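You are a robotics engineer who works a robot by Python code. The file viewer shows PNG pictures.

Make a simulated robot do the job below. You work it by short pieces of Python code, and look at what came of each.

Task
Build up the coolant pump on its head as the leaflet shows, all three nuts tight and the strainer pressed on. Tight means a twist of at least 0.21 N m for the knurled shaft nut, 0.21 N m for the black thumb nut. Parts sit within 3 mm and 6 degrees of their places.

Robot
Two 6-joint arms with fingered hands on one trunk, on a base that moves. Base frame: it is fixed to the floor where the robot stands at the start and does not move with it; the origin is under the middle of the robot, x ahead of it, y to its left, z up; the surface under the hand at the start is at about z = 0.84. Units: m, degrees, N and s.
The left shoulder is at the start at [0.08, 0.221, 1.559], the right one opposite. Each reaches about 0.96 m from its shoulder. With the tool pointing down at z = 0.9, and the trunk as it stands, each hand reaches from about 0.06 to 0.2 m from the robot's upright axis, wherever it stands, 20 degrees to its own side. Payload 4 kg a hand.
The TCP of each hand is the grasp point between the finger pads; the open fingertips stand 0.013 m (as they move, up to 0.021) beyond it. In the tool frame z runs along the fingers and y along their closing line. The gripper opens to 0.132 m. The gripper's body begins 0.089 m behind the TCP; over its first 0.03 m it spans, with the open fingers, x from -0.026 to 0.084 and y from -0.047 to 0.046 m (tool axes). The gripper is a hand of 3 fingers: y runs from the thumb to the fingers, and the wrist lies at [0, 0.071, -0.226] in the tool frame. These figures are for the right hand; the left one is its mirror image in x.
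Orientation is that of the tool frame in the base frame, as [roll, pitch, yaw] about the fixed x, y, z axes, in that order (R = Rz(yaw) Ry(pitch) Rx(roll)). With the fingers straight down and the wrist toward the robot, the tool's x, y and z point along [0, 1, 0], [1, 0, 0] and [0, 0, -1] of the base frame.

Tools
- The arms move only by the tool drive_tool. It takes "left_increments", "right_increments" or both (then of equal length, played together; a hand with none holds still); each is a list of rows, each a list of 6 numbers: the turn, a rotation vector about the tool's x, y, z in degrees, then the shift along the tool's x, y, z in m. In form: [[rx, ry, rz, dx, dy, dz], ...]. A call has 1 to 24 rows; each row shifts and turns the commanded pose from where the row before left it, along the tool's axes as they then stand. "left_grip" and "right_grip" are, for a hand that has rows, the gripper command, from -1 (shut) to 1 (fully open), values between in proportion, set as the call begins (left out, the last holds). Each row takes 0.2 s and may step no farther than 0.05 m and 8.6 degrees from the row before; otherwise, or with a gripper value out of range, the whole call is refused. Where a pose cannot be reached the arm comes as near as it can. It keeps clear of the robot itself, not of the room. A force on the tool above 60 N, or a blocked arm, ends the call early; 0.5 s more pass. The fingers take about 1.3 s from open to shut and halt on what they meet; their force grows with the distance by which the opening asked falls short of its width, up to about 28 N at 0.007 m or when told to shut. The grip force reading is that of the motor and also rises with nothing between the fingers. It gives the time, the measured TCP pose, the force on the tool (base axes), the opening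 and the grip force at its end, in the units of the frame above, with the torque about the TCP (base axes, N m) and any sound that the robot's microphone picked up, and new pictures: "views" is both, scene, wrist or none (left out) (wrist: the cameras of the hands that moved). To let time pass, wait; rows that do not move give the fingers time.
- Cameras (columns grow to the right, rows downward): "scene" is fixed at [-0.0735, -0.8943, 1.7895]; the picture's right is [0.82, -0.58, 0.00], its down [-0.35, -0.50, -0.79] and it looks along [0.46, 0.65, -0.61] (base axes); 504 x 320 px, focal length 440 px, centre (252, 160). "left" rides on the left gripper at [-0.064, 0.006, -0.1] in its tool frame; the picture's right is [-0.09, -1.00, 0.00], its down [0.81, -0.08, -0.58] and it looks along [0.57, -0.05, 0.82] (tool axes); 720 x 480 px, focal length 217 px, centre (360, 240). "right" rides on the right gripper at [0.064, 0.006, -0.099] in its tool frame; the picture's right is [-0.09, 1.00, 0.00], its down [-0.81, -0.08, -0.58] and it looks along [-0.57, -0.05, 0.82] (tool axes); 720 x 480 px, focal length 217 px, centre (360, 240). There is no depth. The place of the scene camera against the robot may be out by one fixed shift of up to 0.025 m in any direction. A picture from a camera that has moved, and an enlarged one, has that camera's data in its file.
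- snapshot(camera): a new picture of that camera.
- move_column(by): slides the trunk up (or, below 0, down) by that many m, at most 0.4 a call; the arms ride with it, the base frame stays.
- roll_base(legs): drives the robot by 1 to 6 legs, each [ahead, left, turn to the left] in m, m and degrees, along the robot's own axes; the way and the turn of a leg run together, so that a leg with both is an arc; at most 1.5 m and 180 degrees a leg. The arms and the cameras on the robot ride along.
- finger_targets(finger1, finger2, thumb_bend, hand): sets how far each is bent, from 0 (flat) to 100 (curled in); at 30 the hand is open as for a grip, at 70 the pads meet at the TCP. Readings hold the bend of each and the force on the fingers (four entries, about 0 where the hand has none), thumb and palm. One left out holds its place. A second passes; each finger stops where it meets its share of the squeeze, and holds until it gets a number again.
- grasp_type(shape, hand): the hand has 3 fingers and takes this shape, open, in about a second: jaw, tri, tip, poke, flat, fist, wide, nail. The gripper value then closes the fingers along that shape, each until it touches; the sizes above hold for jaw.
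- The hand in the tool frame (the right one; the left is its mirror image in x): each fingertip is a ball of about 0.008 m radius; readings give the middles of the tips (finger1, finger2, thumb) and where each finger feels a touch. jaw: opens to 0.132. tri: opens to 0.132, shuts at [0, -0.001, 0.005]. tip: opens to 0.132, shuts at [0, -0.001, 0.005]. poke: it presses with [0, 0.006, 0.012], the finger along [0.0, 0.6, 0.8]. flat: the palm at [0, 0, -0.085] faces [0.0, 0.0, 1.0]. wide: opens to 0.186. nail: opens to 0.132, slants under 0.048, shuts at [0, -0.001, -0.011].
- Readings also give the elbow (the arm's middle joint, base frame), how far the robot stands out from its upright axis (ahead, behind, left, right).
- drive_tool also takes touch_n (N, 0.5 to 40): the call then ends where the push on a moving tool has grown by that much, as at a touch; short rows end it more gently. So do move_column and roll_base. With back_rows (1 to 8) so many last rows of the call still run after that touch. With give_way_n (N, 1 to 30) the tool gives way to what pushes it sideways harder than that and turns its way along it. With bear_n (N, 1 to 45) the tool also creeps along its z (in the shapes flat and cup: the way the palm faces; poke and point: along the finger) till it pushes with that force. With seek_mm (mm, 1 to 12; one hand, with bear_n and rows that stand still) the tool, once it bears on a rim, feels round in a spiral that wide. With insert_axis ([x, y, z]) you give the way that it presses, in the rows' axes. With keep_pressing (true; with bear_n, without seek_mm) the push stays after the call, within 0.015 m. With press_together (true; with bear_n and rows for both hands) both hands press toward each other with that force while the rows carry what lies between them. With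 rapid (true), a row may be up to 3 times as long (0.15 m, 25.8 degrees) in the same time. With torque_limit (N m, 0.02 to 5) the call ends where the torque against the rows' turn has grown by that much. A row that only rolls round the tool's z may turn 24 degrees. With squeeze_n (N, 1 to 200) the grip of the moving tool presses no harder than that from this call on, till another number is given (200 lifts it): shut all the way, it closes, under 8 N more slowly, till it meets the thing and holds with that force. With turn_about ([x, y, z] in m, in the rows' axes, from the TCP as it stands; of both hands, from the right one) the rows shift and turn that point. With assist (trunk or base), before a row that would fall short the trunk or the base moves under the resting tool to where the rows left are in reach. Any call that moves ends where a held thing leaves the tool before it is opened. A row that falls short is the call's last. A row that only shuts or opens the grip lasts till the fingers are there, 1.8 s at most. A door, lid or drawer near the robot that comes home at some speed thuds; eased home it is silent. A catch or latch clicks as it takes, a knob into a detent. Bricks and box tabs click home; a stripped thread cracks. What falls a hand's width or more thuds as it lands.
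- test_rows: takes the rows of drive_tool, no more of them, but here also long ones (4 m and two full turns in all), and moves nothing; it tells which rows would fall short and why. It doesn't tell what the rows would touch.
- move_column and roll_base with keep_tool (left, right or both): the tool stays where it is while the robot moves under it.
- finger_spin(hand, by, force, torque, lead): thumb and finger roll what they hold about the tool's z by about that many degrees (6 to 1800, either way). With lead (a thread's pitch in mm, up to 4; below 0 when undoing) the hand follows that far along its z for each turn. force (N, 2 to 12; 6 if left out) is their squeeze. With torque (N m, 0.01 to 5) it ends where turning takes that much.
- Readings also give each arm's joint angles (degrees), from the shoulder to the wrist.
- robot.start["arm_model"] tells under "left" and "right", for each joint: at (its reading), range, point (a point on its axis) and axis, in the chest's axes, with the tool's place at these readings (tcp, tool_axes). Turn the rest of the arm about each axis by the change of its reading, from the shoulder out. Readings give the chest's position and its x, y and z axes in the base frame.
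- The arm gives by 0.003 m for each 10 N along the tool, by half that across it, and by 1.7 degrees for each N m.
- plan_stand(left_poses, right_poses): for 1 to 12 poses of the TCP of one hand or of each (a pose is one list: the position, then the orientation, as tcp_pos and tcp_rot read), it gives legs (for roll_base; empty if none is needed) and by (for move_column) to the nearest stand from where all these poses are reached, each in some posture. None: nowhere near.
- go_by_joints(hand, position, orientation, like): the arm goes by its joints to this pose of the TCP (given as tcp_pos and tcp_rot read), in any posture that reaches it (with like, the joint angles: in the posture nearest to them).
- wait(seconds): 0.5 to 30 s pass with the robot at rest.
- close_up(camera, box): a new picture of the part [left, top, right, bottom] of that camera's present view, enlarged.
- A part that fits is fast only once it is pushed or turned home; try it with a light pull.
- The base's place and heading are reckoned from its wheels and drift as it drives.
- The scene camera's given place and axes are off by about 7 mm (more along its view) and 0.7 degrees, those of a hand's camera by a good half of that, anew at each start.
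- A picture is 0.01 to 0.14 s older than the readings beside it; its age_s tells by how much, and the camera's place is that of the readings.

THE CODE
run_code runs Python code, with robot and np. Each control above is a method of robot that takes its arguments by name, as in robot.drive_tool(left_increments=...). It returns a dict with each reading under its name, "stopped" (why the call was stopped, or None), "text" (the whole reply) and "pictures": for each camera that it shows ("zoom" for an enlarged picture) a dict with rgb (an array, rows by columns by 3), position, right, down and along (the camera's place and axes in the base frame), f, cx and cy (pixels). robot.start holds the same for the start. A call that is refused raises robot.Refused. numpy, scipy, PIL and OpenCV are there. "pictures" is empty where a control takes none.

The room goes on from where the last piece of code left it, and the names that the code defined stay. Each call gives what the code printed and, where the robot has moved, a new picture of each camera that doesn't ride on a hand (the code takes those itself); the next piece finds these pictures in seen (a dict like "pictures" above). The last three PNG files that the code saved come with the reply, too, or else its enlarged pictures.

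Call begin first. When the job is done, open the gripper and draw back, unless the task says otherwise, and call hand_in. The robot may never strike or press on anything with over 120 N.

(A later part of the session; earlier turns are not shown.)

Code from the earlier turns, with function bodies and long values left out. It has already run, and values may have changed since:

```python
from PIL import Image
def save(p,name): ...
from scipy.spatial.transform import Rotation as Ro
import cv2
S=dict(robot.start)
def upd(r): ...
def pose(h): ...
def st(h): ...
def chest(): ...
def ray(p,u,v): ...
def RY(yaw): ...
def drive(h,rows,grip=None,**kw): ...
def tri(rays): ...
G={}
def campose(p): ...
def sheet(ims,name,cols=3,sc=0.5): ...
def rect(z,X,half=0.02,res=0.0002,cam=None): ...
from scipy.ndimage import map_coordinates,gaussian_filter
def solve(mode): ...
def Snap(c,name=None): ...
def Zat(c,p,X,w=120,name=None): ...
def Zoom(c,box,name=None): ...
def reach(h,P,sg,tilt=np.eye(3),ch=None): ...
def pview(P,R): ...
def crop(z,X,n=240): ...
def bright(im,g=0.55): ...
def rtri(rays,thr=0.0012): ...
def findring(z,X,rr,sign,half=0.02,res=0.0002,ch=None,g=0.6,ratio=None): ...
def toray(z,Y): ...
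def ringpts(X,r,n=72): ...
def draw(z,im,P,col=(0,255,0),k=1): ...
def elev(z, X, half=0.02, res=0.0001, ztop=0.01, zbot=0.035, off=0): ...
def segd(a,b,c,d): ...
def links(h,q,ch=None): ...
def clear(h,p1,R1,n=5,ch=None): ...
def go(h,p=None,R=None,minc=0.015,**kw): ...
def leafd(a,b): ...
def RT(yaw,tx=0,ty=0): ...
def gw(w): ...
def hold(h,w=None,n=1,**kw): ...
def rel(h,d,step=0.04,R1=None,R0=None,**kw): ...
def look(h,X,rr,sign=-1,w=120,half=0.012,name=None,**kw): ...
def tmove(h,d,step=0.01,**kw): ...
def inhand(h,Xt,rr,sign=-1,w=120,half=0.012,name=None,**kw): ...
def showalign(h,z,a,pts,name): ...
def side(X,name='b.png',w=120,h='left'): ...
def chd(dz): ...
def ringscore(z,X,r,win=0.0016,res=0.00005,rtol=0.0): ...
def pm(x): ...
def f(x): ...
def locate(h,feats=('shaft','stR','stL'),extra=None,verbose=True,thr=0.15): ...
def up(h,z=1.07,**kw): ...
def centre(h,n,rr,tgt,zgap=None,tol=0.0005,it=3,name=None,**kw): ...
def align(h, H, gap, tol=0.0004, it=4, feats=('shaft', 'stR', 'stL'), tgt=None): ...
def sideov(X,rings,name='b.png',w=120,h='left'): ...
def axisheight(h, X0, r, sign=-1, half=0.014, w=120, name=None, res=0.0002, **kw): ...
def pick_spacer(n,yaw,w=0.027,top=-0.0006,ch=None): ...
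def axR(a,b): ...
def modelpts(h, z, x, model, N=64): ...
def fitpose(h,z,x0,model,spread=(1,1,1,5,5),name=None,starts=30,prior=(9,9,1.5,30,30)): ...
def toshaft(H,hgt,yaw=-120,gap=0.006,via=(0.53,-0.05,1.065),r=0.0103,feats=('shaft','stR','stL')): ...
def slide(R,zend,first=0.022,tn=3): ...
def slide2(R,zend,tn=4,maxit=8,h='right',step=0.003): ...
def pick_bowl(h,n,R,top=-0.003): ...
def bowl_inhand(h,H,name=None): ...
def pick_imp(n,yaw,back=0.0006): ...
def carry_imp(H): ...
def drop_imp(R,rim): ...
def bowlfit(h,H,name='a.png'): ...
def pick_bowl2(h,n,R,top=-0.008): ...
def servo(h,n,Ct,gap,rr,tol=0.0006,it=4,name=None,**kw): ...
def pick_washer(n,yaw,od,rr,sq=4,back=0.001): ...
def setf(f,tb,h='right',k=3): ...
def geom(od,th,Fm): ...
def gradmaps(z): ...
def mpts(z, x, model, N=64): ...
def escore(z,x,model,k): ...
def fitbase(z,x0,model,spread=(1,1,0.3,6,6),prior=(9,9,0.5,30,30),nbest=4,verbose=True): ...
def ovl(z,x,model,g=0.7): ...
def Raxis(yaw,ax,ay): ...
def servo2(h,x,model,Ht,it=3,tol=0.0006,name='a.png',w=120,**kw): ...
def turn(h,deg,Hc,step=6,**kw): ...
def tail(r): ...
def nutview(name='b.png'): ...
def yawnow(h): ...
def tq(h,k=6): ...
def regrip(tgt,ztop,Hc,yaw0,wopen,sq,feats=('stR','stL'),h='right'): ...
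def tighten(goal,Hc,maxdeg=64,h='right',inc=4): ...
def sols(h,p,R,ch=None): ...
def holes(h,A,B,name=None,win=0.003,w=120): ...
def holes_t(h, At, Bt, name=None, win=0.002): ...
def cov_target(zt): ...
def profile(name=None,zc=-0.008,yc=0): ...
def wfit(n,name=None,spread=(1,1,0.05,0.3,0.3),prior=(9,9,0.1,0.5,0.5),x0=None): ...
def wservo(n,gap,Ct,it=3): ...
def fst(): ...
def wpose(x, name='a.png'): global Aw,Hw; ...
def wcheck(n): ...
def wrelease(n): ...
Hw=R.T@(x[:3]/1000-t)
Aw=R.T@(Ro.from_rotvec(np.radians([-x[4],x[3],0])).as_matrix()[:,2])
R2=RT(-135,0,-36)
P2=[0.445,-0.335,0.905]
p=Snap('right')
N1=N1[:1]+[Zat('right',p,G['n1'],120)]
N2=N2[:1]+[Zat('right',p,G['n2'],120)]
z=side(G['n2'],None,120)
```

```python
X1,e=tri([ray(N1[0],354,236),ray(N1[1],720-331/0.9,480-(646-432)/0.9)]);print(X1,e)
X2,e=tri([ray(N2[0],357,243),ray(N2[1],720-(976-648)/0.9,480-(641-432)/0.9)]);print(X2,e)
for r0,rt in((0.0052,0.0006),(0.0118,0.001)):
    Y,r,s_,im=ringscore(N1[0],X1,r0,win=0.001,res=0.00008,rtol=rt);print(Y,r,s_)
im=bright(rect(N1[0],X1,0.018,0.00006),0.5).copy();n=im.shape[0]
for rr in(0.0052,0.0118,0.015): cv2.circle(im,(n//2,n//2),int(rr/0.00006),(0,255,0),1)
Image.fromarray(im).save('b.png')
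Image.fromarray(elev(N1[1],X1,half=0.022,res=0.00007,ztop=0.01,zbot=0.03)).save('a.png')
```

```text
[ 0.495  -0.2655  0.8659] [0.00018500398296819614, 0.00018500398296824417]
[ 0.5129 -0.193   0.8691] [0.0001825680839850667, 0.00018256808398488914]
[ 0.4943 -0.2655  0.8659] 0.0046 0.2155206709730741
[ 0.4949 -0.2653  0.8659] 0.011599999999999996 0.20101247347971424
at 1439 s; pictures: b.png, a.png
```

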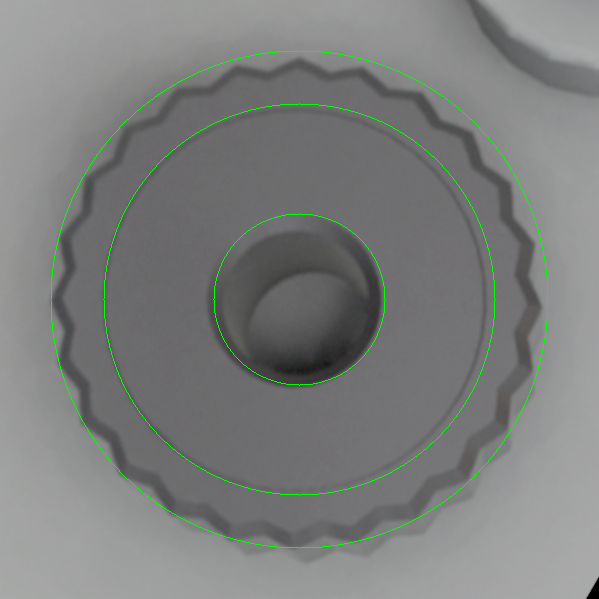

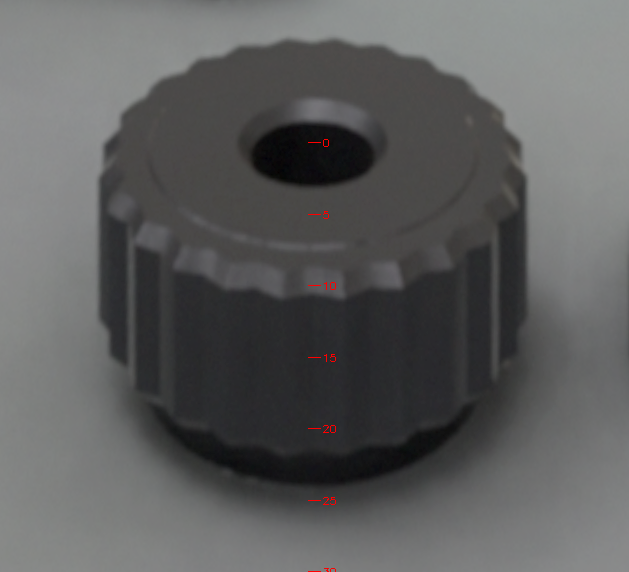

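```python
MT=[(0.0053,0,'top'),(0.0115,0,'top'),(0.0044,0.001,'top')]
G['n1']=np.array([0.4949,-0.2653,0.8659]);G['n2']=X2.copy()
for yaw in(-100,-160,-170,-180): print(yaw,sols('right',G['n1'],RY(yaw)),sols('right',G['n1']+[0,0,0.06],RY(yaw)))
go('right',[0.47,-0.30,0.94],RY(-135))
drive('right',[[0]*6],grip=gw(0.038),squeeze_n=10)
Rn=RY(-163);HT=np.array([0,0.0012,-0.0025])
go('right',G['n1']+[0,0,0.06],Rn);go('right',G['n1']+[0,0,0.025],Rn,step=0.012);st('right')
x=np.r_[G['n1']*1000,0,0]
x,e=servo2('right',x,MT[:2],np.array([0,0.0012,0.02]),name='a.png',spread=(1.5,1.5,0.1,0.5,0.5),prior=(9,9,0.3,1,1))
p=Snap('right');save(p,'b.png');print(S['right_fingertips'])
```

```text
-100 [] []
-160 [[-3, 4, 0, 75, -41, -71, -96], [-3, 4, 0, 75, 139, 71, 84]] [[-3, 2, 0, 88, -39, -79, -103], [-3, 2, 0, 88, 141, 79, 77]]
-170 [[-4, 6, 0, 73, -41, -77, -88], [-4, 6, 0, 73, 139, 78, 92]] [[-4, 4, 0, 86, -40, -86, -95], [-4, 4, 0, 86, 140, 86, 85]]
-180 [[-4, 8, 0, 70, -40, -84, -80], [-4, 8, 0, 70, 140, 84, 100]] [[-4, 6, 0, 83, -40, -92, -87], [-4, 6, 0, 83, 140, 92, 93]]
right pos [ 0.4949 -0.2664  0.8915] rot [179.6, -0.1, -162.8] F [-0.5, -0.8, 1.0] T [0.01, -0.01, 0.0] w 0.0389 gf 0.1 J [-3.0, 2.6, 0.0, 81.8, -39.5, -76.7, -97.4] stop None
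fit [(-62.0, [494.6, -266.0, 866.0, -0.6, -0.1]), (-62.0, [494.6, -266.0, 866.0, -0.6, -0.1]), (-62.0, [494.6, -266.0, 866.0, -0.6, -0.1])]
   e [-0.85 -1.35  4.92]
fit [(-61.6, [494.3, -265.6, 866.1, -0.9, -0.0]), (-61.6, [494.3, -265.6, 866.1, -0.8, 0.0]), (-61.6, [494.3, -265.6, 866.1, -0.8, 0.0])]
   e [-0.01 -1.37 -0.2 ]
fit [(-61.9, [494.7, -265.6, 866.2, -0.9, -0.2]), (-61.9, [494.7, -265.6, 866.2, -0.9, -0.2]), (-61.9, [494.7, -265.6, 866.2, -0.9, -0.2])]
   e [-0.47 -0.55  0.29]
[[0.0128, 0.0268, 0.0055], [-0.012, 0.0266, 0.0048], [0.0003, -0.0272, 0.0041]]
at 1446 s; pictures: scene, a.png, b.png
```

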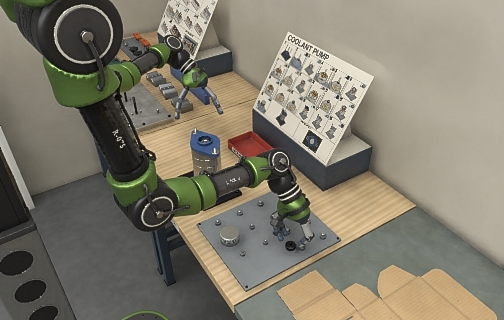

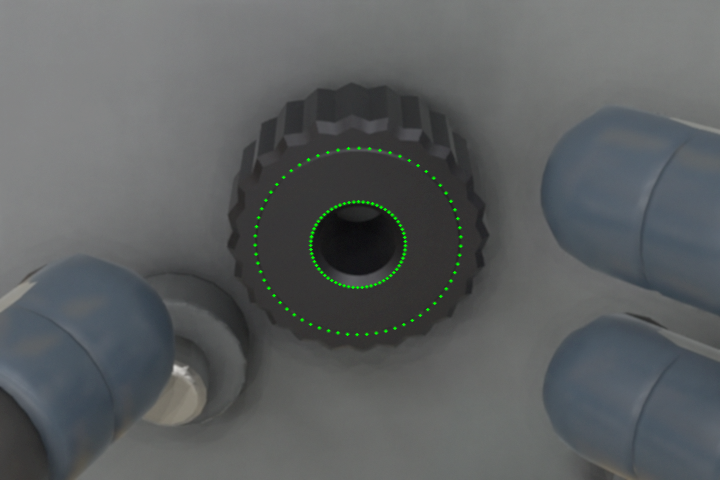

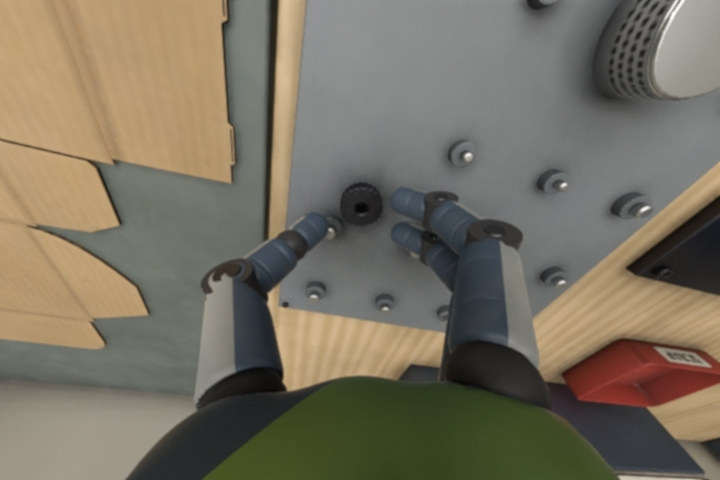

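```python
r=tmove('right',[0,0,0.0222],step=0.003,touch_n=3);st('right')
x,e=servo2('right',x,MT[:2],np.array([0,0.0012,-0.002]),it=2,name=None,spread=(1,1,0.1,0.5,0.5),prior=(9,9,0.3,1,1))
drive('right',[[0]*6],grip=-1,squeeze_n=10);hold('right',n=4);fst();print(S['right_fingertips'])
tmove('right',[0,0,-0.025],step=0.005);hold('right',n=3);fst()
def npose(name='a.png',model=None):
    global Hw,Aw
    model=model or MT[:2]
    p=Snap('right');t,R=p['tool'];X=t+R@Hw;a=R@Aw
    x0=np.r_[X*1000,np.degrees(np.arcsin(a[0])),np.degrees(np.arcsin(a[1]))]
    z=Zat('right',p,X,120);x=fitbase(z,x0,model,spread=(0.7,0.7,0.7,2,2),prior=(9,9,1.5,20,20),nbest=4);t,R=z['tool']
    Hw=R.T@(x[:3]/1000-t);Aw=R.T@(Ro.from_rotvec(np.radians([-x[4],x[3],0])).as_matrix()[:,2])
    print('  Hw',(Hw*1000).round(2),'tilt about x %.1f y %.1f'%(np.degrees(np.arctan2(-Aw[1],-Aw[2])),np.degrees(np.arcsin(Aw[0]))))
    if name: Image.fromarray(ovl(z,x,model,0.6)).save(name)
    return x
Hw=np.array([0,0.0012,-0.002]);Aw=np.array([0,0,-1.]);x=npose()
```

```text
right pos [ 0.4973 -0.2668  0.863 ] rot [179.6, -0.1, -162.9] F [0.1, 0.2, -0.1] T [0.02, 0.0, -0.06] w 0.0389 gf 0.0 J [-2.8, 4.2, 0.0, 75.2, -40.4, -72.7, -94.2] stop None
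fit [(-63.6, [494.6, -264.7, 865.9, -0.4, 0.2]), (-63.6, [494.6, -264.7, 865.9, -0.4, 0.2]), (-63.6, [494.6, -264.7, 865.9, -0.3, 0.2])]
   e [ 1.12  1.15 -1.24]
fit [(-64.3, [493.7, -265.1, 865.8, -0.2, 0.1]), (-64.3, [493.7, -265.1, 865.8, -0.2, 0.1]), (-61.6, [493.9, -265.1, 865.8, 1.3, 0.4])]
   e [-0.5   0.53  0.35]
F [0.01, -0.09, -0.12] ff [3.7, 4.0, 0.0, 0.0, 7.6, 0.0] [[0.008, 0.0133, 0.0049], [-0.0086, 0.0141, 0.0054], [-0.0001, -0.0131, 0.0035]] [64.0, 63.0, 63.0]
[[0.0122, 0.0182, 0.0051], [-0.0122, 0.0195, 0.0052], [0.0001, -0.0193, 0.0029]]
F [-0.19, -0.01, -0.36] ff [4.4, 4.7, 0.0, 0.0, 9.0, 0.0] [[0.0081, 0.0136, 0.0051], [-0.0091, 0.0145, 0.0052], [-0.0005, -0.0129, 0.0044]] [64.0, 64.0, 63.0]
fit [(-64.2, [494.0, -263.8, 891.3, -1.1, 0.9]), (-62.6, [494.3, -263.6, 890.8, -0.9, 2.5]), (-51.4, [495.4, -263.4, 889.7, -10.6, -7.6])]
  Hw [-0.13  1.96 -2.1 ] tilt about x -1.6 y 0.9
at 1454 s; pictures: scene, a.png
```

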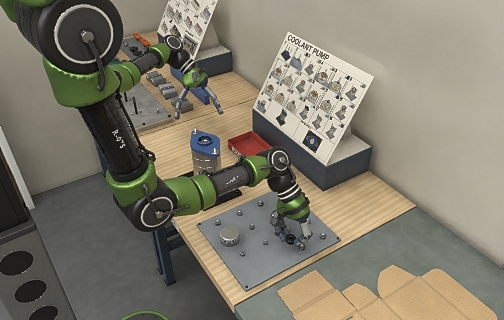

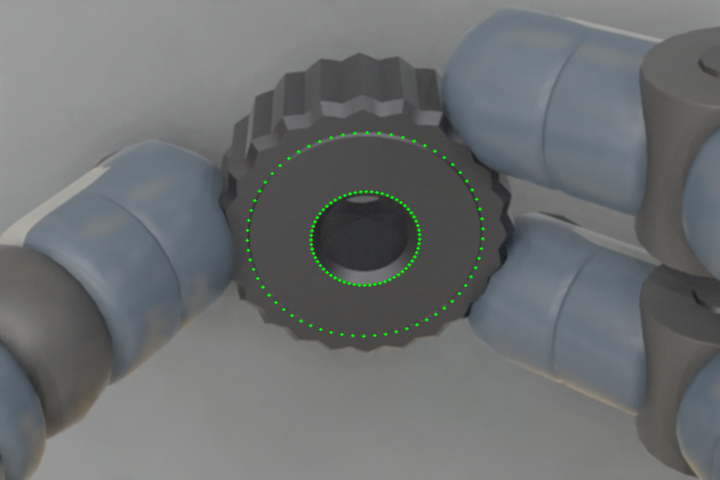

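```python
def Rnut(yaw):
    R=RY(yaw);a=R@Aw;v=np.cross(a,[0,0,1.]);return Ro.from_rotvec(v).as_matrix()@R
go('right',[0.48,-0.22,1.0],RY(-135),step=0.03)
go('right',[0.46,-0.08,1.085],RY(-110),step=0.03)
R1=Rnut(-113)
go('right',G['stL']+[0,0,0.045]-R1@Hw,R1,step=0.03);st('right');x=npose('a.png')
t,R=align('right',Hw,0.0215,tgt=G['stL'],tol=0.0006,it=3)
def nside(n,name='b.png'):
    z=side(G[n],None,120);im=elev(z,G[n],half=0.025,res=0.00007,ztop=0.026,zbot=0.02);k=im.shape[1];im=bright(im,0.75).copy();Image.fromarray(im).save(name);return im
nside('stL');
```

```text
right pos [0.4604 0.1626 1.0812] rot [178.6, -0.9, -112.9] F [0.3, -0.3, -0.6] T [0.02, 0.02, -0.03] w 0.0234 gf 9.7 J [-52.1, 23.5, 0.0, 85.7, -37.6, -96.5, -113.8] stop None
fit [(-59.0, [458.7, 163.4, 1083.3, 0.4, -0.0]), (-49.8, [458.9, 163.6, 1083.7, -11.0, -3.1]), (-49.4, [458.8, 163.8, 1083.6, 3.7, -11.8])]
  Hw [-0.18  1.93 -1.94] tilt about x -1.0 y 0.7
locate [('shaft', np.float64(0.24))] corr [0.11 0.62 0.04] cost 0.6
  part-target [ 0.66  0.22 45.62] tilt [-1.62 -0.18]
locate [('shaft', np.float64(0.24))] corr [-0.05 -0.64 -0.02] cost 0.6
  part-target [-0.1   0.2  21.13] tilt [-1.77 -0.25]
at 1461 s; pictures: scene, a.png, b.png
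```

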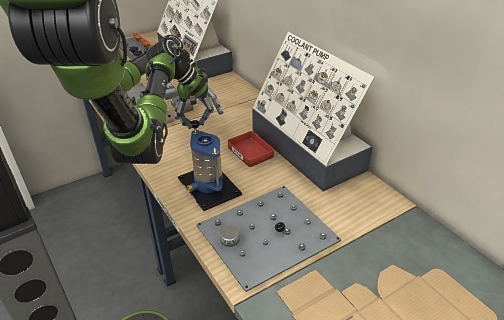

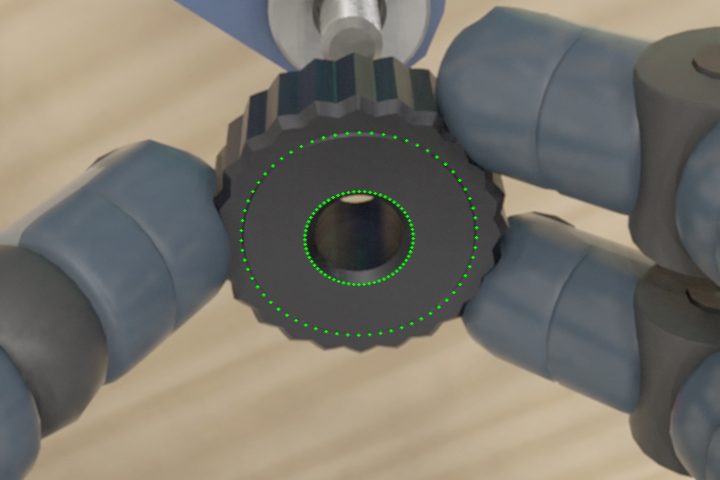

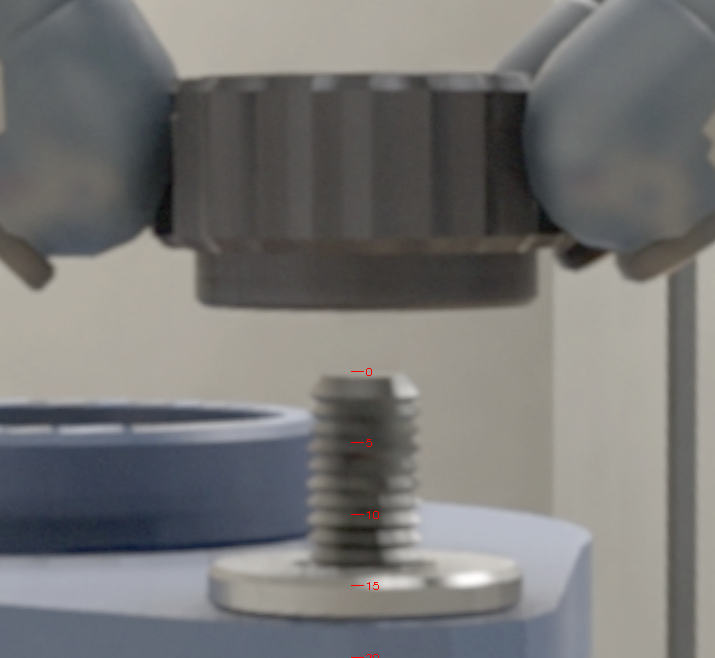

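```python
def ndown(n,R,zmin=0.003,fz=2.5):
    for i in range(12):
        hold('right',n=3);F=np.array(S['right_mean force']);t,Rr=pose('right');top=(t+Rr@Hw)[2]-G[n][2];print('  top %.1f'%(top*1000),F)
        if F[2]>fz or top<zmin: break
        lat=np.clip(F[:2]*0.0003,-0.0007,0.0007)
        rel('right',[*lat,-0.002 if F[2]<0.7 else -0.001],step=0.001,R0=R)
rel('right',[0,0,-0.004],step=0.002,R0=R)
ndown('stL',R);nside('stL');x=npose('a.png');fst()
```

```text
top 17.4 [ 0.    0.15 -0.85]
  top 15.1 [-0.5   0.14 -0.71]
  top 13.1 [ 0.53  0.62 -0.52]
  top 11.8 [ 1.26  1.08 -0.06]
  top 9.3 [-0.91  0.65 -1.62]
  top 8.0 [-0.5   1.37  2.77]
fit [(-62.9, [458.2, 164.4, 1045.6, -0.0, -0.3]), (-62.8, [458.6, 165.4, 1044.1, 2.1, 0.9]), (-62.8, [458.6, 165.4, 1044.1, 2.1, 0.9])]
  Hw [-0.14  2.03 -2.38] tilt about x -1.4 y 1.0
F [-0.5, 1.37, 2.77] ff [4.1, 6.1, 0.1, 0.0, 8.7, 0.0] [[0.0082, 0.0129, 0.0053], [-0.0092, 0.014, 0.0044], [-0.0002, -0.0129, 0.0041]] [64.0, 64.0, 63.0]
at 1471 s; pictures: scene, b.png, a.png
```

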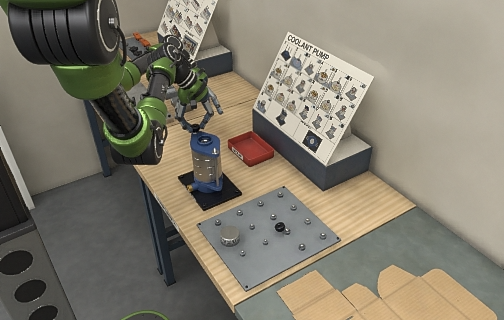

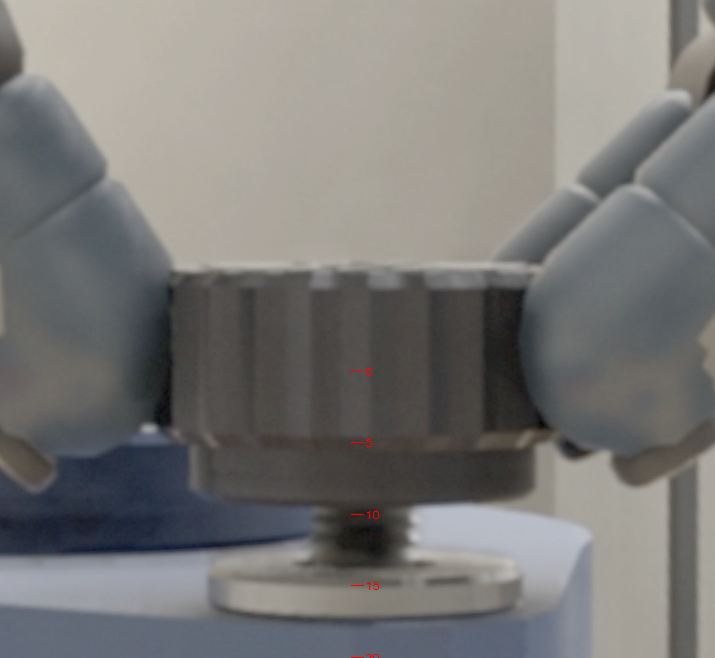

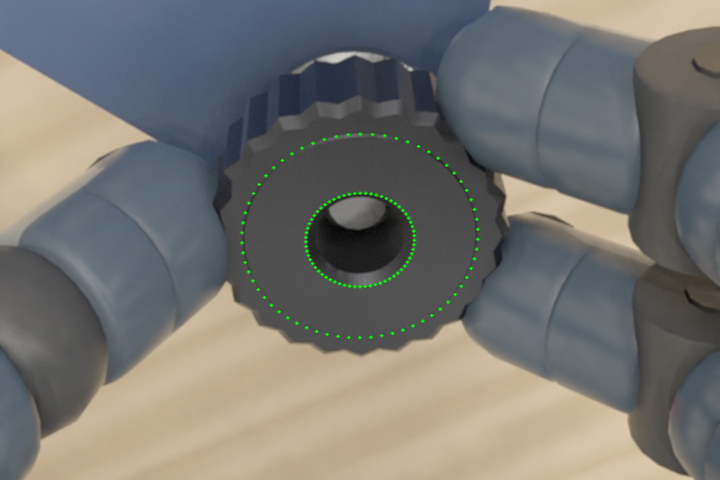

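```python
LB={}
def ngap(n,name=None):
    # depth of the nut's top below/above the stud tip from the fixed side camera (mm), using the collar's lower edge
    z=side(G[n],None,120);res=0.00007
    d=np.array(G[n])-z['position'];d[2]=0;d/=np.linalg.norm(d);s_=np.array([d[1],-d[0],0]);b=np.arange(0.012,-0.02,-res);out=[]
    c,C=campose(z)
    for a in(0.0075,0.0085,0.0095):
        P=G[n]+a*s_+b[:,None]*np.array([0,0,1.]);q=(P-c)@C
        v=map_coordinates(gaussian_filter(z['rgb'].astype(float).mean(2),0.8),[z['cy']+z['f']*q[:,1]/q[:,2]-0.5,z['cx']+z['f']*q[:,0]/q[:,2]-0.5],order=1)
        g=np.gradient(np.log(v+5));m=(b<-0.005)&(b>-0.0155);out.append(b[m][np.argmax(g[m])])
    if name: nside(n,name)
    return round(float(np.median(out))*1000,2)
print(ngap('stL'))
HT=np.array([0,0.0019,-0.0022])
r=turn('right',22,HT,step=4,torque_limit=0.1);hold('right',n=3);fst();print(ngap('stL'),S['right_wrist_torque'])
ZT={'stL':1.0453}
def stroke(n,yaw0,deg,sq=10,press=0.0007,tl=0.1,feats=('shaft','stR','stL'),step=6):
    regrip(G[n],ZT[n],HT,yaw0,0.037,sq,feats=tuple(f for f in feats if f!=n))
    if press: tmove('right',[0,0,press])
    r=turn('right',deg,HT,step=step,torque_limit=tl);hold('right',n=3)
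    print('  yaw %.1f'%yawnow('right'),'F',S['right_mean force'],'T',S['right_wrist_torque'],r['stopped']);return r
for i in range(2):
    r=stroke('stL',-66,68);print('gap',ngap('stL','b.png'))
    if r['stopped']: break
x=npose('a.png')
```

```text
-9.14
F [0.29, 1.66, 2.35] ff [4.5, 6.4, 0.1, 0.0, 9.0, 0.1] [[0.0077, 0.0136, 0.0054], [-0.0087, 0.0131, 0.0044], [-0.0002, -0.0126, 0.0038]] [64.0, 64.0, 63.0]
-9.14 [0.03, 0.06, 0.01]
  regrip off [-0.1 -0.3  0.8] F [-1.16, -0.38, -0.02] w 0.0232 ff [4.4, 4.3, 0.0, 0.0, 7.7, 0.1]
  yaw -133.9 F [-1.81, -1.82, -0.16] T [0.01, 0.03, 0.05] None
gap -9.28
  regrip off [ 0.5 -0.5  0.3] F [0.01, -0.47, 0.19] w 0.0223 ff [4.8, 3.4, 0.0, 0.0, 7.8, 0.0]
  yaw -133.9 F [0.25, 1.94, -0.07] T [0.04, 0.03, 0.0] None
gap -9.21
fit [(-57.5, [457.5, 164.4, 1044.9, -0.8, -0.5]), (-49.7, [458.6, 165.5, 1043.3, -8.1, -10.8]), (-46.2, [457.6, 164.5, 1045.6, -8.9, -4.7])]
  Hw [ 0.46  2.01 -2.85] tilt about x -0.1 y 0.9
at 1494 s; pictures: scene, b.png, a.png
```

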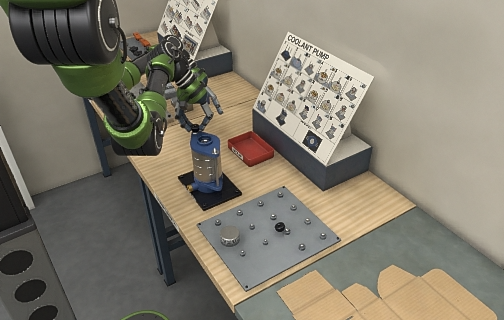

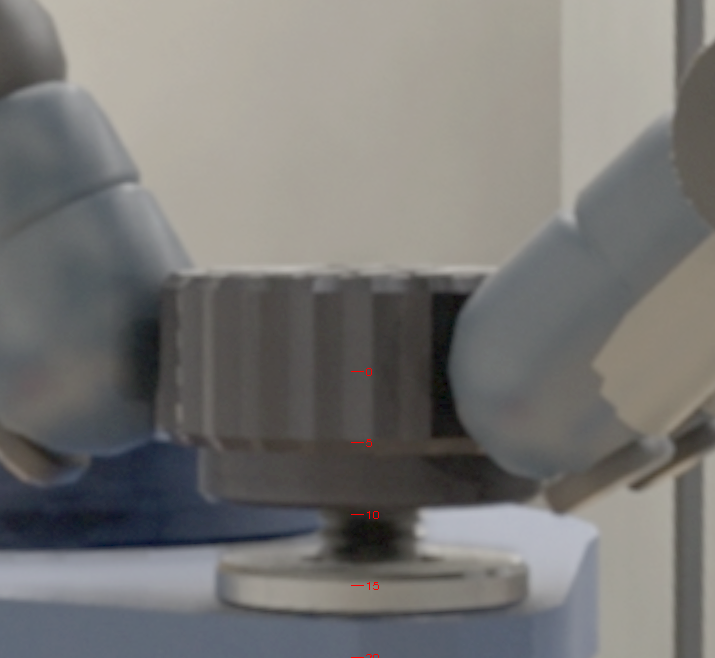

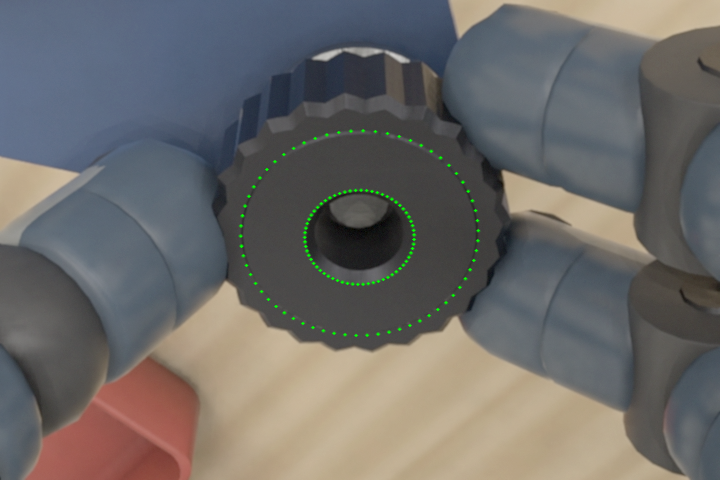

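```python
def ngap(n,name=None):
    z=side(G[n],None,120);res=0.00007
    d=np.array(G[n])-z['position'];d[2]=0;d/=np.linalg.norm(d);s_=np.array([d[1],-d[0],0]);b=np.arange(0.012,-0.022,-res);out=[];ref=[]
    c,C=campose(z);I=gaussian_filter(z['rgb'].astype(float).mean(2),0.8)
    for a in(0.0065,0.0075,0.0085):
        P=G[n]+a*s_+b[:,None]*np.array([0,0,1.]);q=(P-c)@C
        v=map_coordinates(I,[z['cy']+z['f']*q[:,1]/q[:,2]-0.5,z['cx']+z['f']*q[:,0]/q[:,2]-0.5],order=1)
        g=np.gradient(np.log(v+5));m=(b<-0.005)&(b>-0.0145);out.append(b[m][np.argmax(g[m])]);m=(b<-0.0152)&(b>-0.0185);ref.append(b[m][np.argmin(g[m])])
    if name: nside(n,name)
    return round(float(np.median(out))*1000,2),round(float(np.median(out)-np.median(ref))*1000,2)
print(ngap('stL'));ZT['stL']=1.0448
for i in range(6):
    r=stroke('stL',-66,68,press=0.0005);ZT['stL']-=0.00024;print('gap',ngap('stL','b.png'))
    if r['stopped']: break
```

```text
(-9.28, 7.35)
  regrip off [ 0.2 -0.7  0.7] F [-0.44, -0.38, 0.43] w 0.0229 ff [5.4, 4.6, 0.0, 0.0, 8.9, 0.1]
  yaw -134.1 F [0.93, 1.38, -0.05] T [0.02, 0.04, 0.03] None
gap (-9.49, 7.14)
  regrip off [-0.6 -0.2 -1. ] F [-0.4, 0.59, -0.54] w 0.0227 ff [4.2, 5.0, 0.1, 0.0, 8.9, 0.1]
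  yaw -134.0 F [-0.35, 1.71, 0.03] T [0.03, 0.01, 0.03] None
gap (-9.7, 6.93)
  regrip off [-0.2  0.2  0.9] F [-0.55, -0.18, 0.26] w 0.0223 ff [4.5, 4.6, 0.1, 0.1, 8.4, 0.1]
  yaw -134.1 F [-1.03, 1.13, 0.19] T [0.03, 0.0, 0.05] None
gap (-10.05, 6.58)
  regrip off [ 0.  -0.5 -0.4] F [-0.25, 0.04, 0.0] w 0.0226 ff [4.4, 4.4, 0.0, 0.0, 8.4, 0.1]
  yaw -133.9 F [0.55, 0.98, 0.03] T [0.0, 0.02, 0.04] None
gap (-10.54, 6.44)
  regrip off [0.5 0.2 0.9] F [0.66, 0.08, -0.23] w 0.0236 ff [4.5, 4.4, 0.0, 0.0, 9.2, 0.0]
  yaw -134.0 F [-0.14, 1.55, -0.12] T [0.0, 0.02, 0.03] None
gap (-10.82, 6.23)
  regrip off [ 0.6 -0.4 -0.5] F [1.2, 0.7, 0.13] w 0.0229 ff [5.3, 3.7, 0.1, 0.1, 10.2, 0.0]
  yaw -134.3 F [2.38, -0.74, -0.14] T [0.01, -0.03, 0.01] None
gap (-10.96, 5.88)
at 1553 s; pictures: scene, b.png
```

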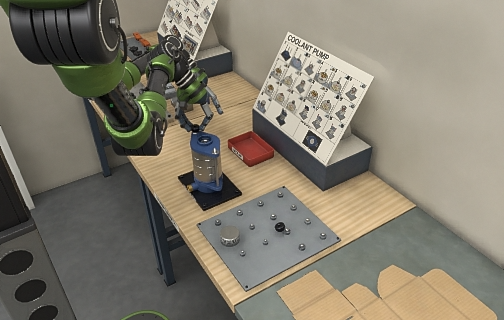

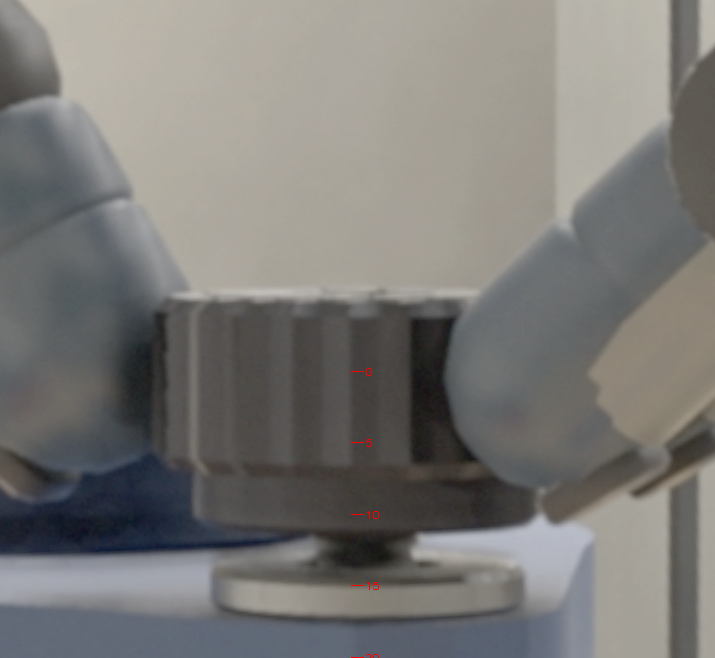

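```python
for i in range(10):
    r=stroke('stL',-66,68,press=0.0003,tl=0.08);ZT['stL']-=0.00024;g=ngap('stL','b.png');print('gap',g)
    if r['stopped']: break
```

```text
regrip off [ 0.3 -0.3  0.1] F [0.08, 0.65, 0.02] w 0.0224 ff [4.9, 4.8, 0.1, 0.1, 9.7, 0.0]
  yaw -133.9 F [-1.24, -1.55, 0.03] T [-0.01, 0.02, 0.05] None
gap (-11.38, 5.67)
  regrip off [-0.6  0.2 -0.1] F [2.44, -0.26, 0.13] w 0.0225 ff [4.0, 3.7, 0.1, 0.1, 9.8, 0.0]
  yaw -134.1 F [3.17, -0.93, 0.13] T [0.0, 0.03, 0.01] None
gap (-11.59, 5.32)
  regrip off [-0.2  0.2 -0.8] F [0.93, 1.41, 0.0] w 0.0236 ff [4.2, 4.5, 0.0, 0.0, 9.8, 0.0]
  yaw -134.3 F [-0.07, 1.22, 0.25] T [0.02, -0.01, 0.02] None
gap (-11.94, 4.9)
  regrip off [-0.6  0.2 -1.1] F [-0.82, -0.19, 0.12] w 0.0248 ff [3.0, 3.3, 0.1, 0.0, 5.5, 0.0]
  yaw -134.0 F [-0.1, -0.32, -0.18] T [0.02, -0.01, -0.01] None
gap (-12.08, 4.9)
  regrip off [-0.6 -0.1 -0.9] F [-0.17, -0.07, -0.18] w 0.0229 ff [4.6, 4.6, 0.0, 0.1, 8.9, 0.0]
  yaw -134.3 F [0.69, 0.68, -0.04] T [0.01, -0.01, 0.03] None
gap (-12.36, 4.69)
  regrip off [ 0.1 -0.4  0.6] F [0.03, 1.89, 0.3] w 0.0233 ff [3.8, 5.1, 0.0, 0.1, 9.1, 0.0]
  yaw -134.0 F [0.38, 2.24, -0.4] T [0.03, 0.04, 0.02] None
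gap (-12.57, 4.34)
  regrip off [ 0.  -0.7 -0.6] F [-0.19, 0.88, 0.1] w 0.0239 ff [2.5, 3.2, 0.0, 0.0, 5.8, 0.0]
  yaw -134.0 F [0.36, -0.76, -0.3] T [-0.01, -0.03, 0.03] None
gap (-12.92, 4.06)
  regrip off [-0.4 -0.2 -1. ] F [0.05, -0.14, 0.04] w 0.0225 ff [4.4, 4.4, 0.1, 0.1, 8.6, 0.0]
  yaw -133.8 F [1.99, -0.97, 0.21] T [-0.01, -0.01, 0.03] None
gap (-12.99, 3.99)
  regrip off [ 0.3 -0.1  0.1] F [0.78, 0.14, 0.07] w 0.023 ff [5.0, 4.5, 0.1, 0.0, 9.9, 0.0]
  yaw -134.1 F [0.33, 0.61, -0.2] T [0.02, -0.01, 0.01] None
gap (-13.48, 3.5)
  regrip off [-0.3 -0.1  0.2] F [-0.03, -0.24, -0.13] w 0.0233 ff [4.4, 3.3, 0.1, 0.1, 7.2, 0.1]
  yaw -134.1 F [-0.54, 1.36, -0.04] T [0.05, 0.01, 0.04] None
gap (-14.04, 2.94)
at 1658 s; pictures: scene, b.png
```

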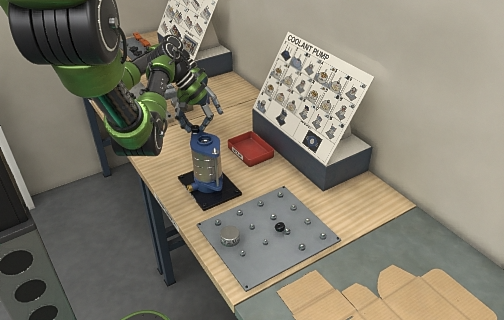

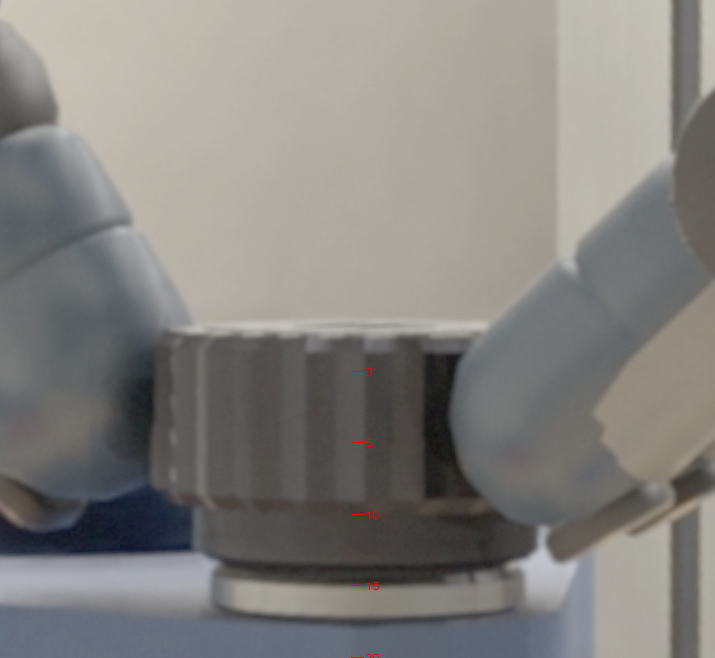

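```python
for i in range(5):
    r=stroke('stL',-66,68,press=0.0,tl=0.07,step=3);ZT['stL']-=0.0002;g=ngap('stL','b.png');T,F=tq('right',4);print('gap',g,T.round(3))
    if r['stopped'] or T[2]>0.07: break
```

```text
regrip off [-0.5 -0.6  0.2] F [1.03, 0.31, 0.14] w 0.0219 ff [5.1, 4.5, 0.0, 0.0, 10.2, 0.0]
  yaw -134.1 F [2.44, -1.24, -0.1] T [-0.01, -0.01, 0.01] None
gap (-14.46, 2.52) [-0.01  -0.018  0.062]
  regrip off [-0.   0.6  0.2] F [0.34, 0.35, -0.2] w 0.0222 ff [5.4, 4.6, 0.1, 0.1, 10.4, 0.0]
  yaw -134.2 F [-2.09, -0.36, 0.14] T [0.0, 0.02, 0.06] None
gap (-14.46, 2.45) [-0.005  0.028  0.038]
  regrip off [-0.6  0.3 -0.3] F [0.53, -1.66, 0.06] w 0.0223 ff [5.0, 4.0, 0.0, 0.0, 8.6, 0.0]
  yaw -134.0 F [-1.51, -1.92, 0.13] T [-0.01, 0.01, 0.07] None
gap (-14.25, 2.8) [-0.015  0.025  0.05 ]
  regrip off [0.4 0.  0.1] F [-0.35, -0.37, 0.06] w 0.0227 ff [4.4, 4.2, 0.1, 0.0, 8.3, 0.1]
!! stopped in row 14 (right hand): the torque grew by the amount asked; the commanded pose is now the measured one
  yaw -104.0 F [-2.1, -1.21, -0.21] T [0.01, 0.04, 0.04] stopped in row 14 (right hand): the torque grew by the amount asked; the commanded pose is now the measured one
gap (-9.7, 7.56) [ 0.008 -0.008  0.022]
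at 1713 s; pictures: scene, b.png
```

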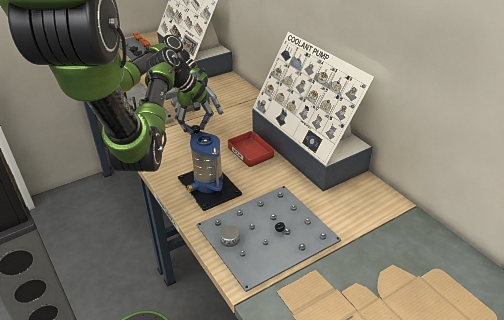

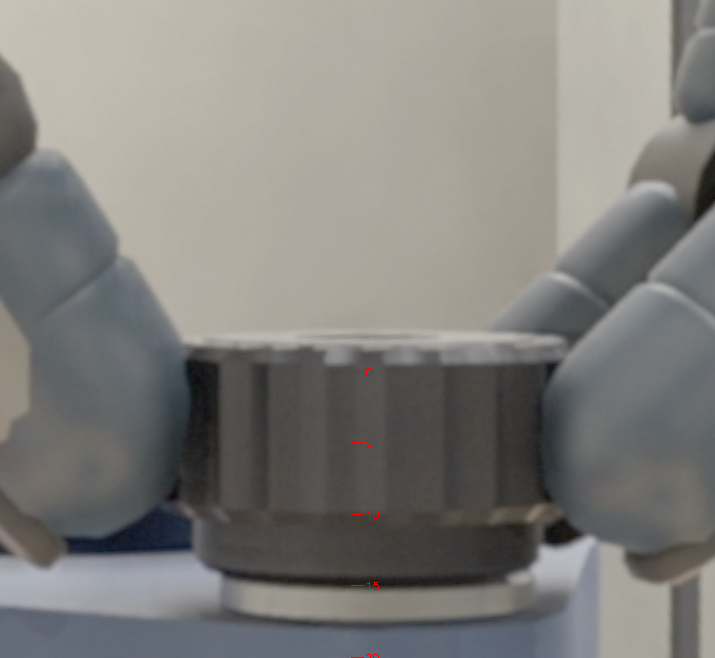

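```python
drive('right',[[0]*6],grip=gw(0.040));hold('right',n=2);up('right',1.085)
go('right',[0.47,-0.10,1.08],RY(-112),step=0.03)
go('right',G['n2']+[0,0,0.075],RY(-135));st('right')
p=Snap('right');zz=Zat('right',p,G['n2'],120)
x0=np.r_[G['n2']*1000,-18,20]
xa=fitbase(N2[0],x0,MT[:2],spread=(0.7,0.7,0.3,6,6),prior=(9,9,1,30,30),nbest=6);xb=fitbase(zz,xa,MT[:2],spread=(1,1,0.3,4,4),prior=(9,9,1,30,30),nbest=6);xc=fitbase(N2[1],xa,MT[:2],spread=(1,1,0.3,4,4),prior=(9,9,1,30,30),nbest=6)
sheet([ovl(N2[0],xa,MT[:2],0.55),ovl(zz,xb,MT[:2],0.55),ovl(N2[1],xc,MT[:2],0.55)],'a.png',2,0.9)
```

```text
right pos [ 0.5123 -0.1934  0.9462] rot [-180.0, 0.1, -135.3] F [0.4, -0.7, -0.7] T [0.01, 0.01, 0.01] w 0.0402 gf 0.0 J [-11.4, 0.8, 0.0, 93.2, -34.3, -72.5, -119.1] stop None
fit [(-47.8, [512.4, -192.2, 869.1, -12.1, 12.4]), (-47.8, [512.4, -192.2, 869.2, -12.0, 12.4]), (-47.8, [512.4, -192.2, 869.1, -12.4, 12.4])]
fit [(-50.1, [512.6, -190.7, 868.9, -24.1, 5.7]), (-49.1, [512.3, -190.7, 869.3, -18.4, 5.3]), (-49.1, [512.3, -190.7, 869.2, -18.6, 5.4])]
fit [(-54.0, [513.3, -191.6, 868.7, -12.9, 17.6]), (-53.9, [512.6, -192.5, 869.1, -12.7, 17.7]), (-53.9, [512.6, -192.5, 869.1, -12.7, 17.7])]
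at 1721 s; pictures: scene, a.png
```

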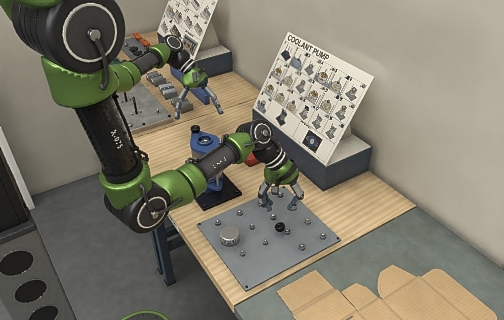

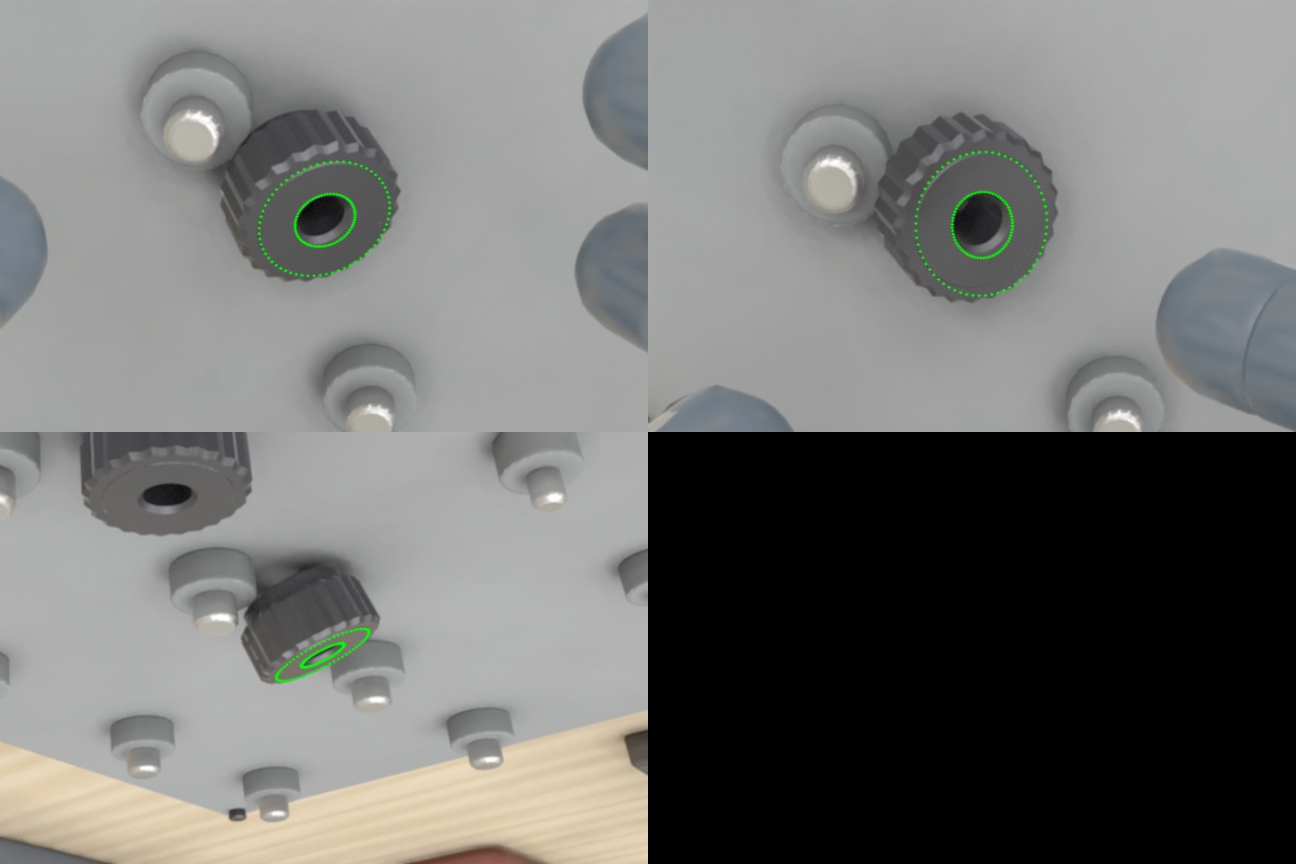

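```python
xn=np.array([512.6,-192.3,869.1,-12.7,17.0])
for yaw in(-205,-215,-225,-234,-245):
    R=Raxis(yaw,xn[3],xn[4]);P=xn[:3]/1000-R@HT
    tips=[(P+R@np.array(f)).round(4).tolist() for f in([0.012,0.026,0.005],[-0.012,0.026,0.005],[0,-0.027,0.004])]
    print(yaw,sols('right',P,R),sols('right',P+[0,0,0.05],R),sols('right',[0.45,-0.275,0.864],RY(yaw)),tips)
```

```text
-205 [[-20, 14, 0, 57, -45, -100, -34], [-20, 14, 0, 57, 135, 100, 146]] [[-20, 11, 0, 71, -47, -107, -42], [-20, 11, 0, 71, 133, 107, 138]] [[-1, 5, 0, 74, -36, -98, -63], [-1, 5, 0, 74, 144, 98, 117]] [[0.5144, -0.1687, 0.8544], [0.5353, -0.1777, 0.8621], [0.5012, -0.2195, 0.8683]]
-215 [[-19, 15, 0, 57, -40, -103, -26], [-19, 16, 0, 56, 140, 103, 154]] [[-19, 12, 0, 70, -42, -110, -33], [-19, 12, 0, 70, 138, 110, 147]] [[0, 7, 0, 71, -32, -102, -55], [0, 7, 0, 71, 148, 102, 125]] [[0.5189, -0.1688, 0.8555], [0.5377, -0.1813, 0.8638], [0.497, -0.2173, 0.8666]]
-225 [[-18, 16, 0, 56, -35, -105, -18], [-18, 16, 0, 56, 145, 105, 162]] [[-18, 13, 0, 69, -37, -113, -25], [-18, 13, 0, 69, 143, 113, 155]] [[1, 9, 0, 69, -29, -106, -47], [1, 9, 0, 69, 151, 106, 133]] [[0.5233, -0.1697, 0.8568], [0.5393, -0.1854, 0.8654], [0.4933, -0.2143, 0.8648]]
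-234 [[-17, 17, 0, 56, -29, -106, -11], [-17, 17, 0, 56, 151, 106, 169]] [[-17, 14, 0, 69, -31, -115, -17], [-17, 14, 0, 69, 149, 115, 163]] [[2, 10, 0, 68, -25, -109, -39], [2, 10, 0, 68, 155, 109, 141]] [[0.5271, -0.1711, 0.8582], [0.5402, -0.1893, 0.8668], [0.4906, -0.2111, 0.8632]]
-245 [[-15, 17, 0, 57, -23, -107, -2]] [] [[3, 11, 0, 66, -19, -113, -30], [3, 11, 0, 66, 161, 113, 150]] [[0.5312, -0.1737, 0.8599], [0.5404, -0.1942, 0.8684], [0.488, -0.2066, 0.8612]]
at 1721 s; pictures: none, as the robot has not moved
```

```python
upd(robot.move_column(by=0.05,keep_tool='both'));print(chest()[0]);st('left')
go('right',G['n2']+[0,0,0.06],RY(-180),ang=6)
Rn=Raxis(-228,xn[3]*0.85,xn[4]*0.85)
go('right',xn[:3]/1000-Rn@np.array([0,0.0015,0.035]),Rn,ang=6);st('right')
x,e=servo2('right',xn,MT[:2],np.array([0,0.0015,0.022]),name='a.png',spread=(1.5,1.5,0.3,2,2),prior=(9,9,0.5,4,4))
p=Snap('right');save(p,'b.png');z=side(G['n2'],'c.png',120)
```

```text
[0.0037 0.001  1.5865]
left pos [0.5401 0.2896 0.9975] rot [-179.8, -35.0, -115.2] F [-0.4, 0.4, -0.7] T [0.0, -0.01, 0.04] w 0.1316 gf 0.1 J [25.6, 19.0, 0.0, 67.3, 51.4, -83.7, 137.4] stop None
right pos [ 0.5037 -0.1839  0.9027] rot [-178.4, 18.1, 132.2] F [0.1, -0.2, -0.5] T [0.01, 0.0, 0.02] w 0.0402 gf 0.0 J [-17.8, 14.6, 0.0, 61.9, -30.9, -109.1, -19.2] stop None
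fit [(-73.1, [511.5, -190.5, 868.8, -12.1, 17.6]), (-71.7, [511.7, -190.7, 868.7, -9.7, 16.8]), (-71.7, [511.7, -190.7, 868.7, -9.7, 16.9])]
   e [ 0.65 -0.09 12.57]
fit [(-74.9, [511.9, -191.5, 868.4, -10.8, 17.7]), (-74.8, [511.8, -191.5, 868.4, -10.7, 18.0]), (-74.8, [511.7, -191.3, 868.7, -10.2, 17.5])]
   e [ 0.5  -1.59  1.71]
fit [(-77.6, [512.8, -190.7, 868.3, -12.5, 18.0]), (-76.3, [512.8, -190.7, 868.3, -9.6, 14.7]), (-75.4, [512.9, -190.8, 868.3, -11.7, 16.2])]
   e [ 0.23  0.2  -0.46]
at 1728 s; pictures: scene, a.png, b.png, c.png
```

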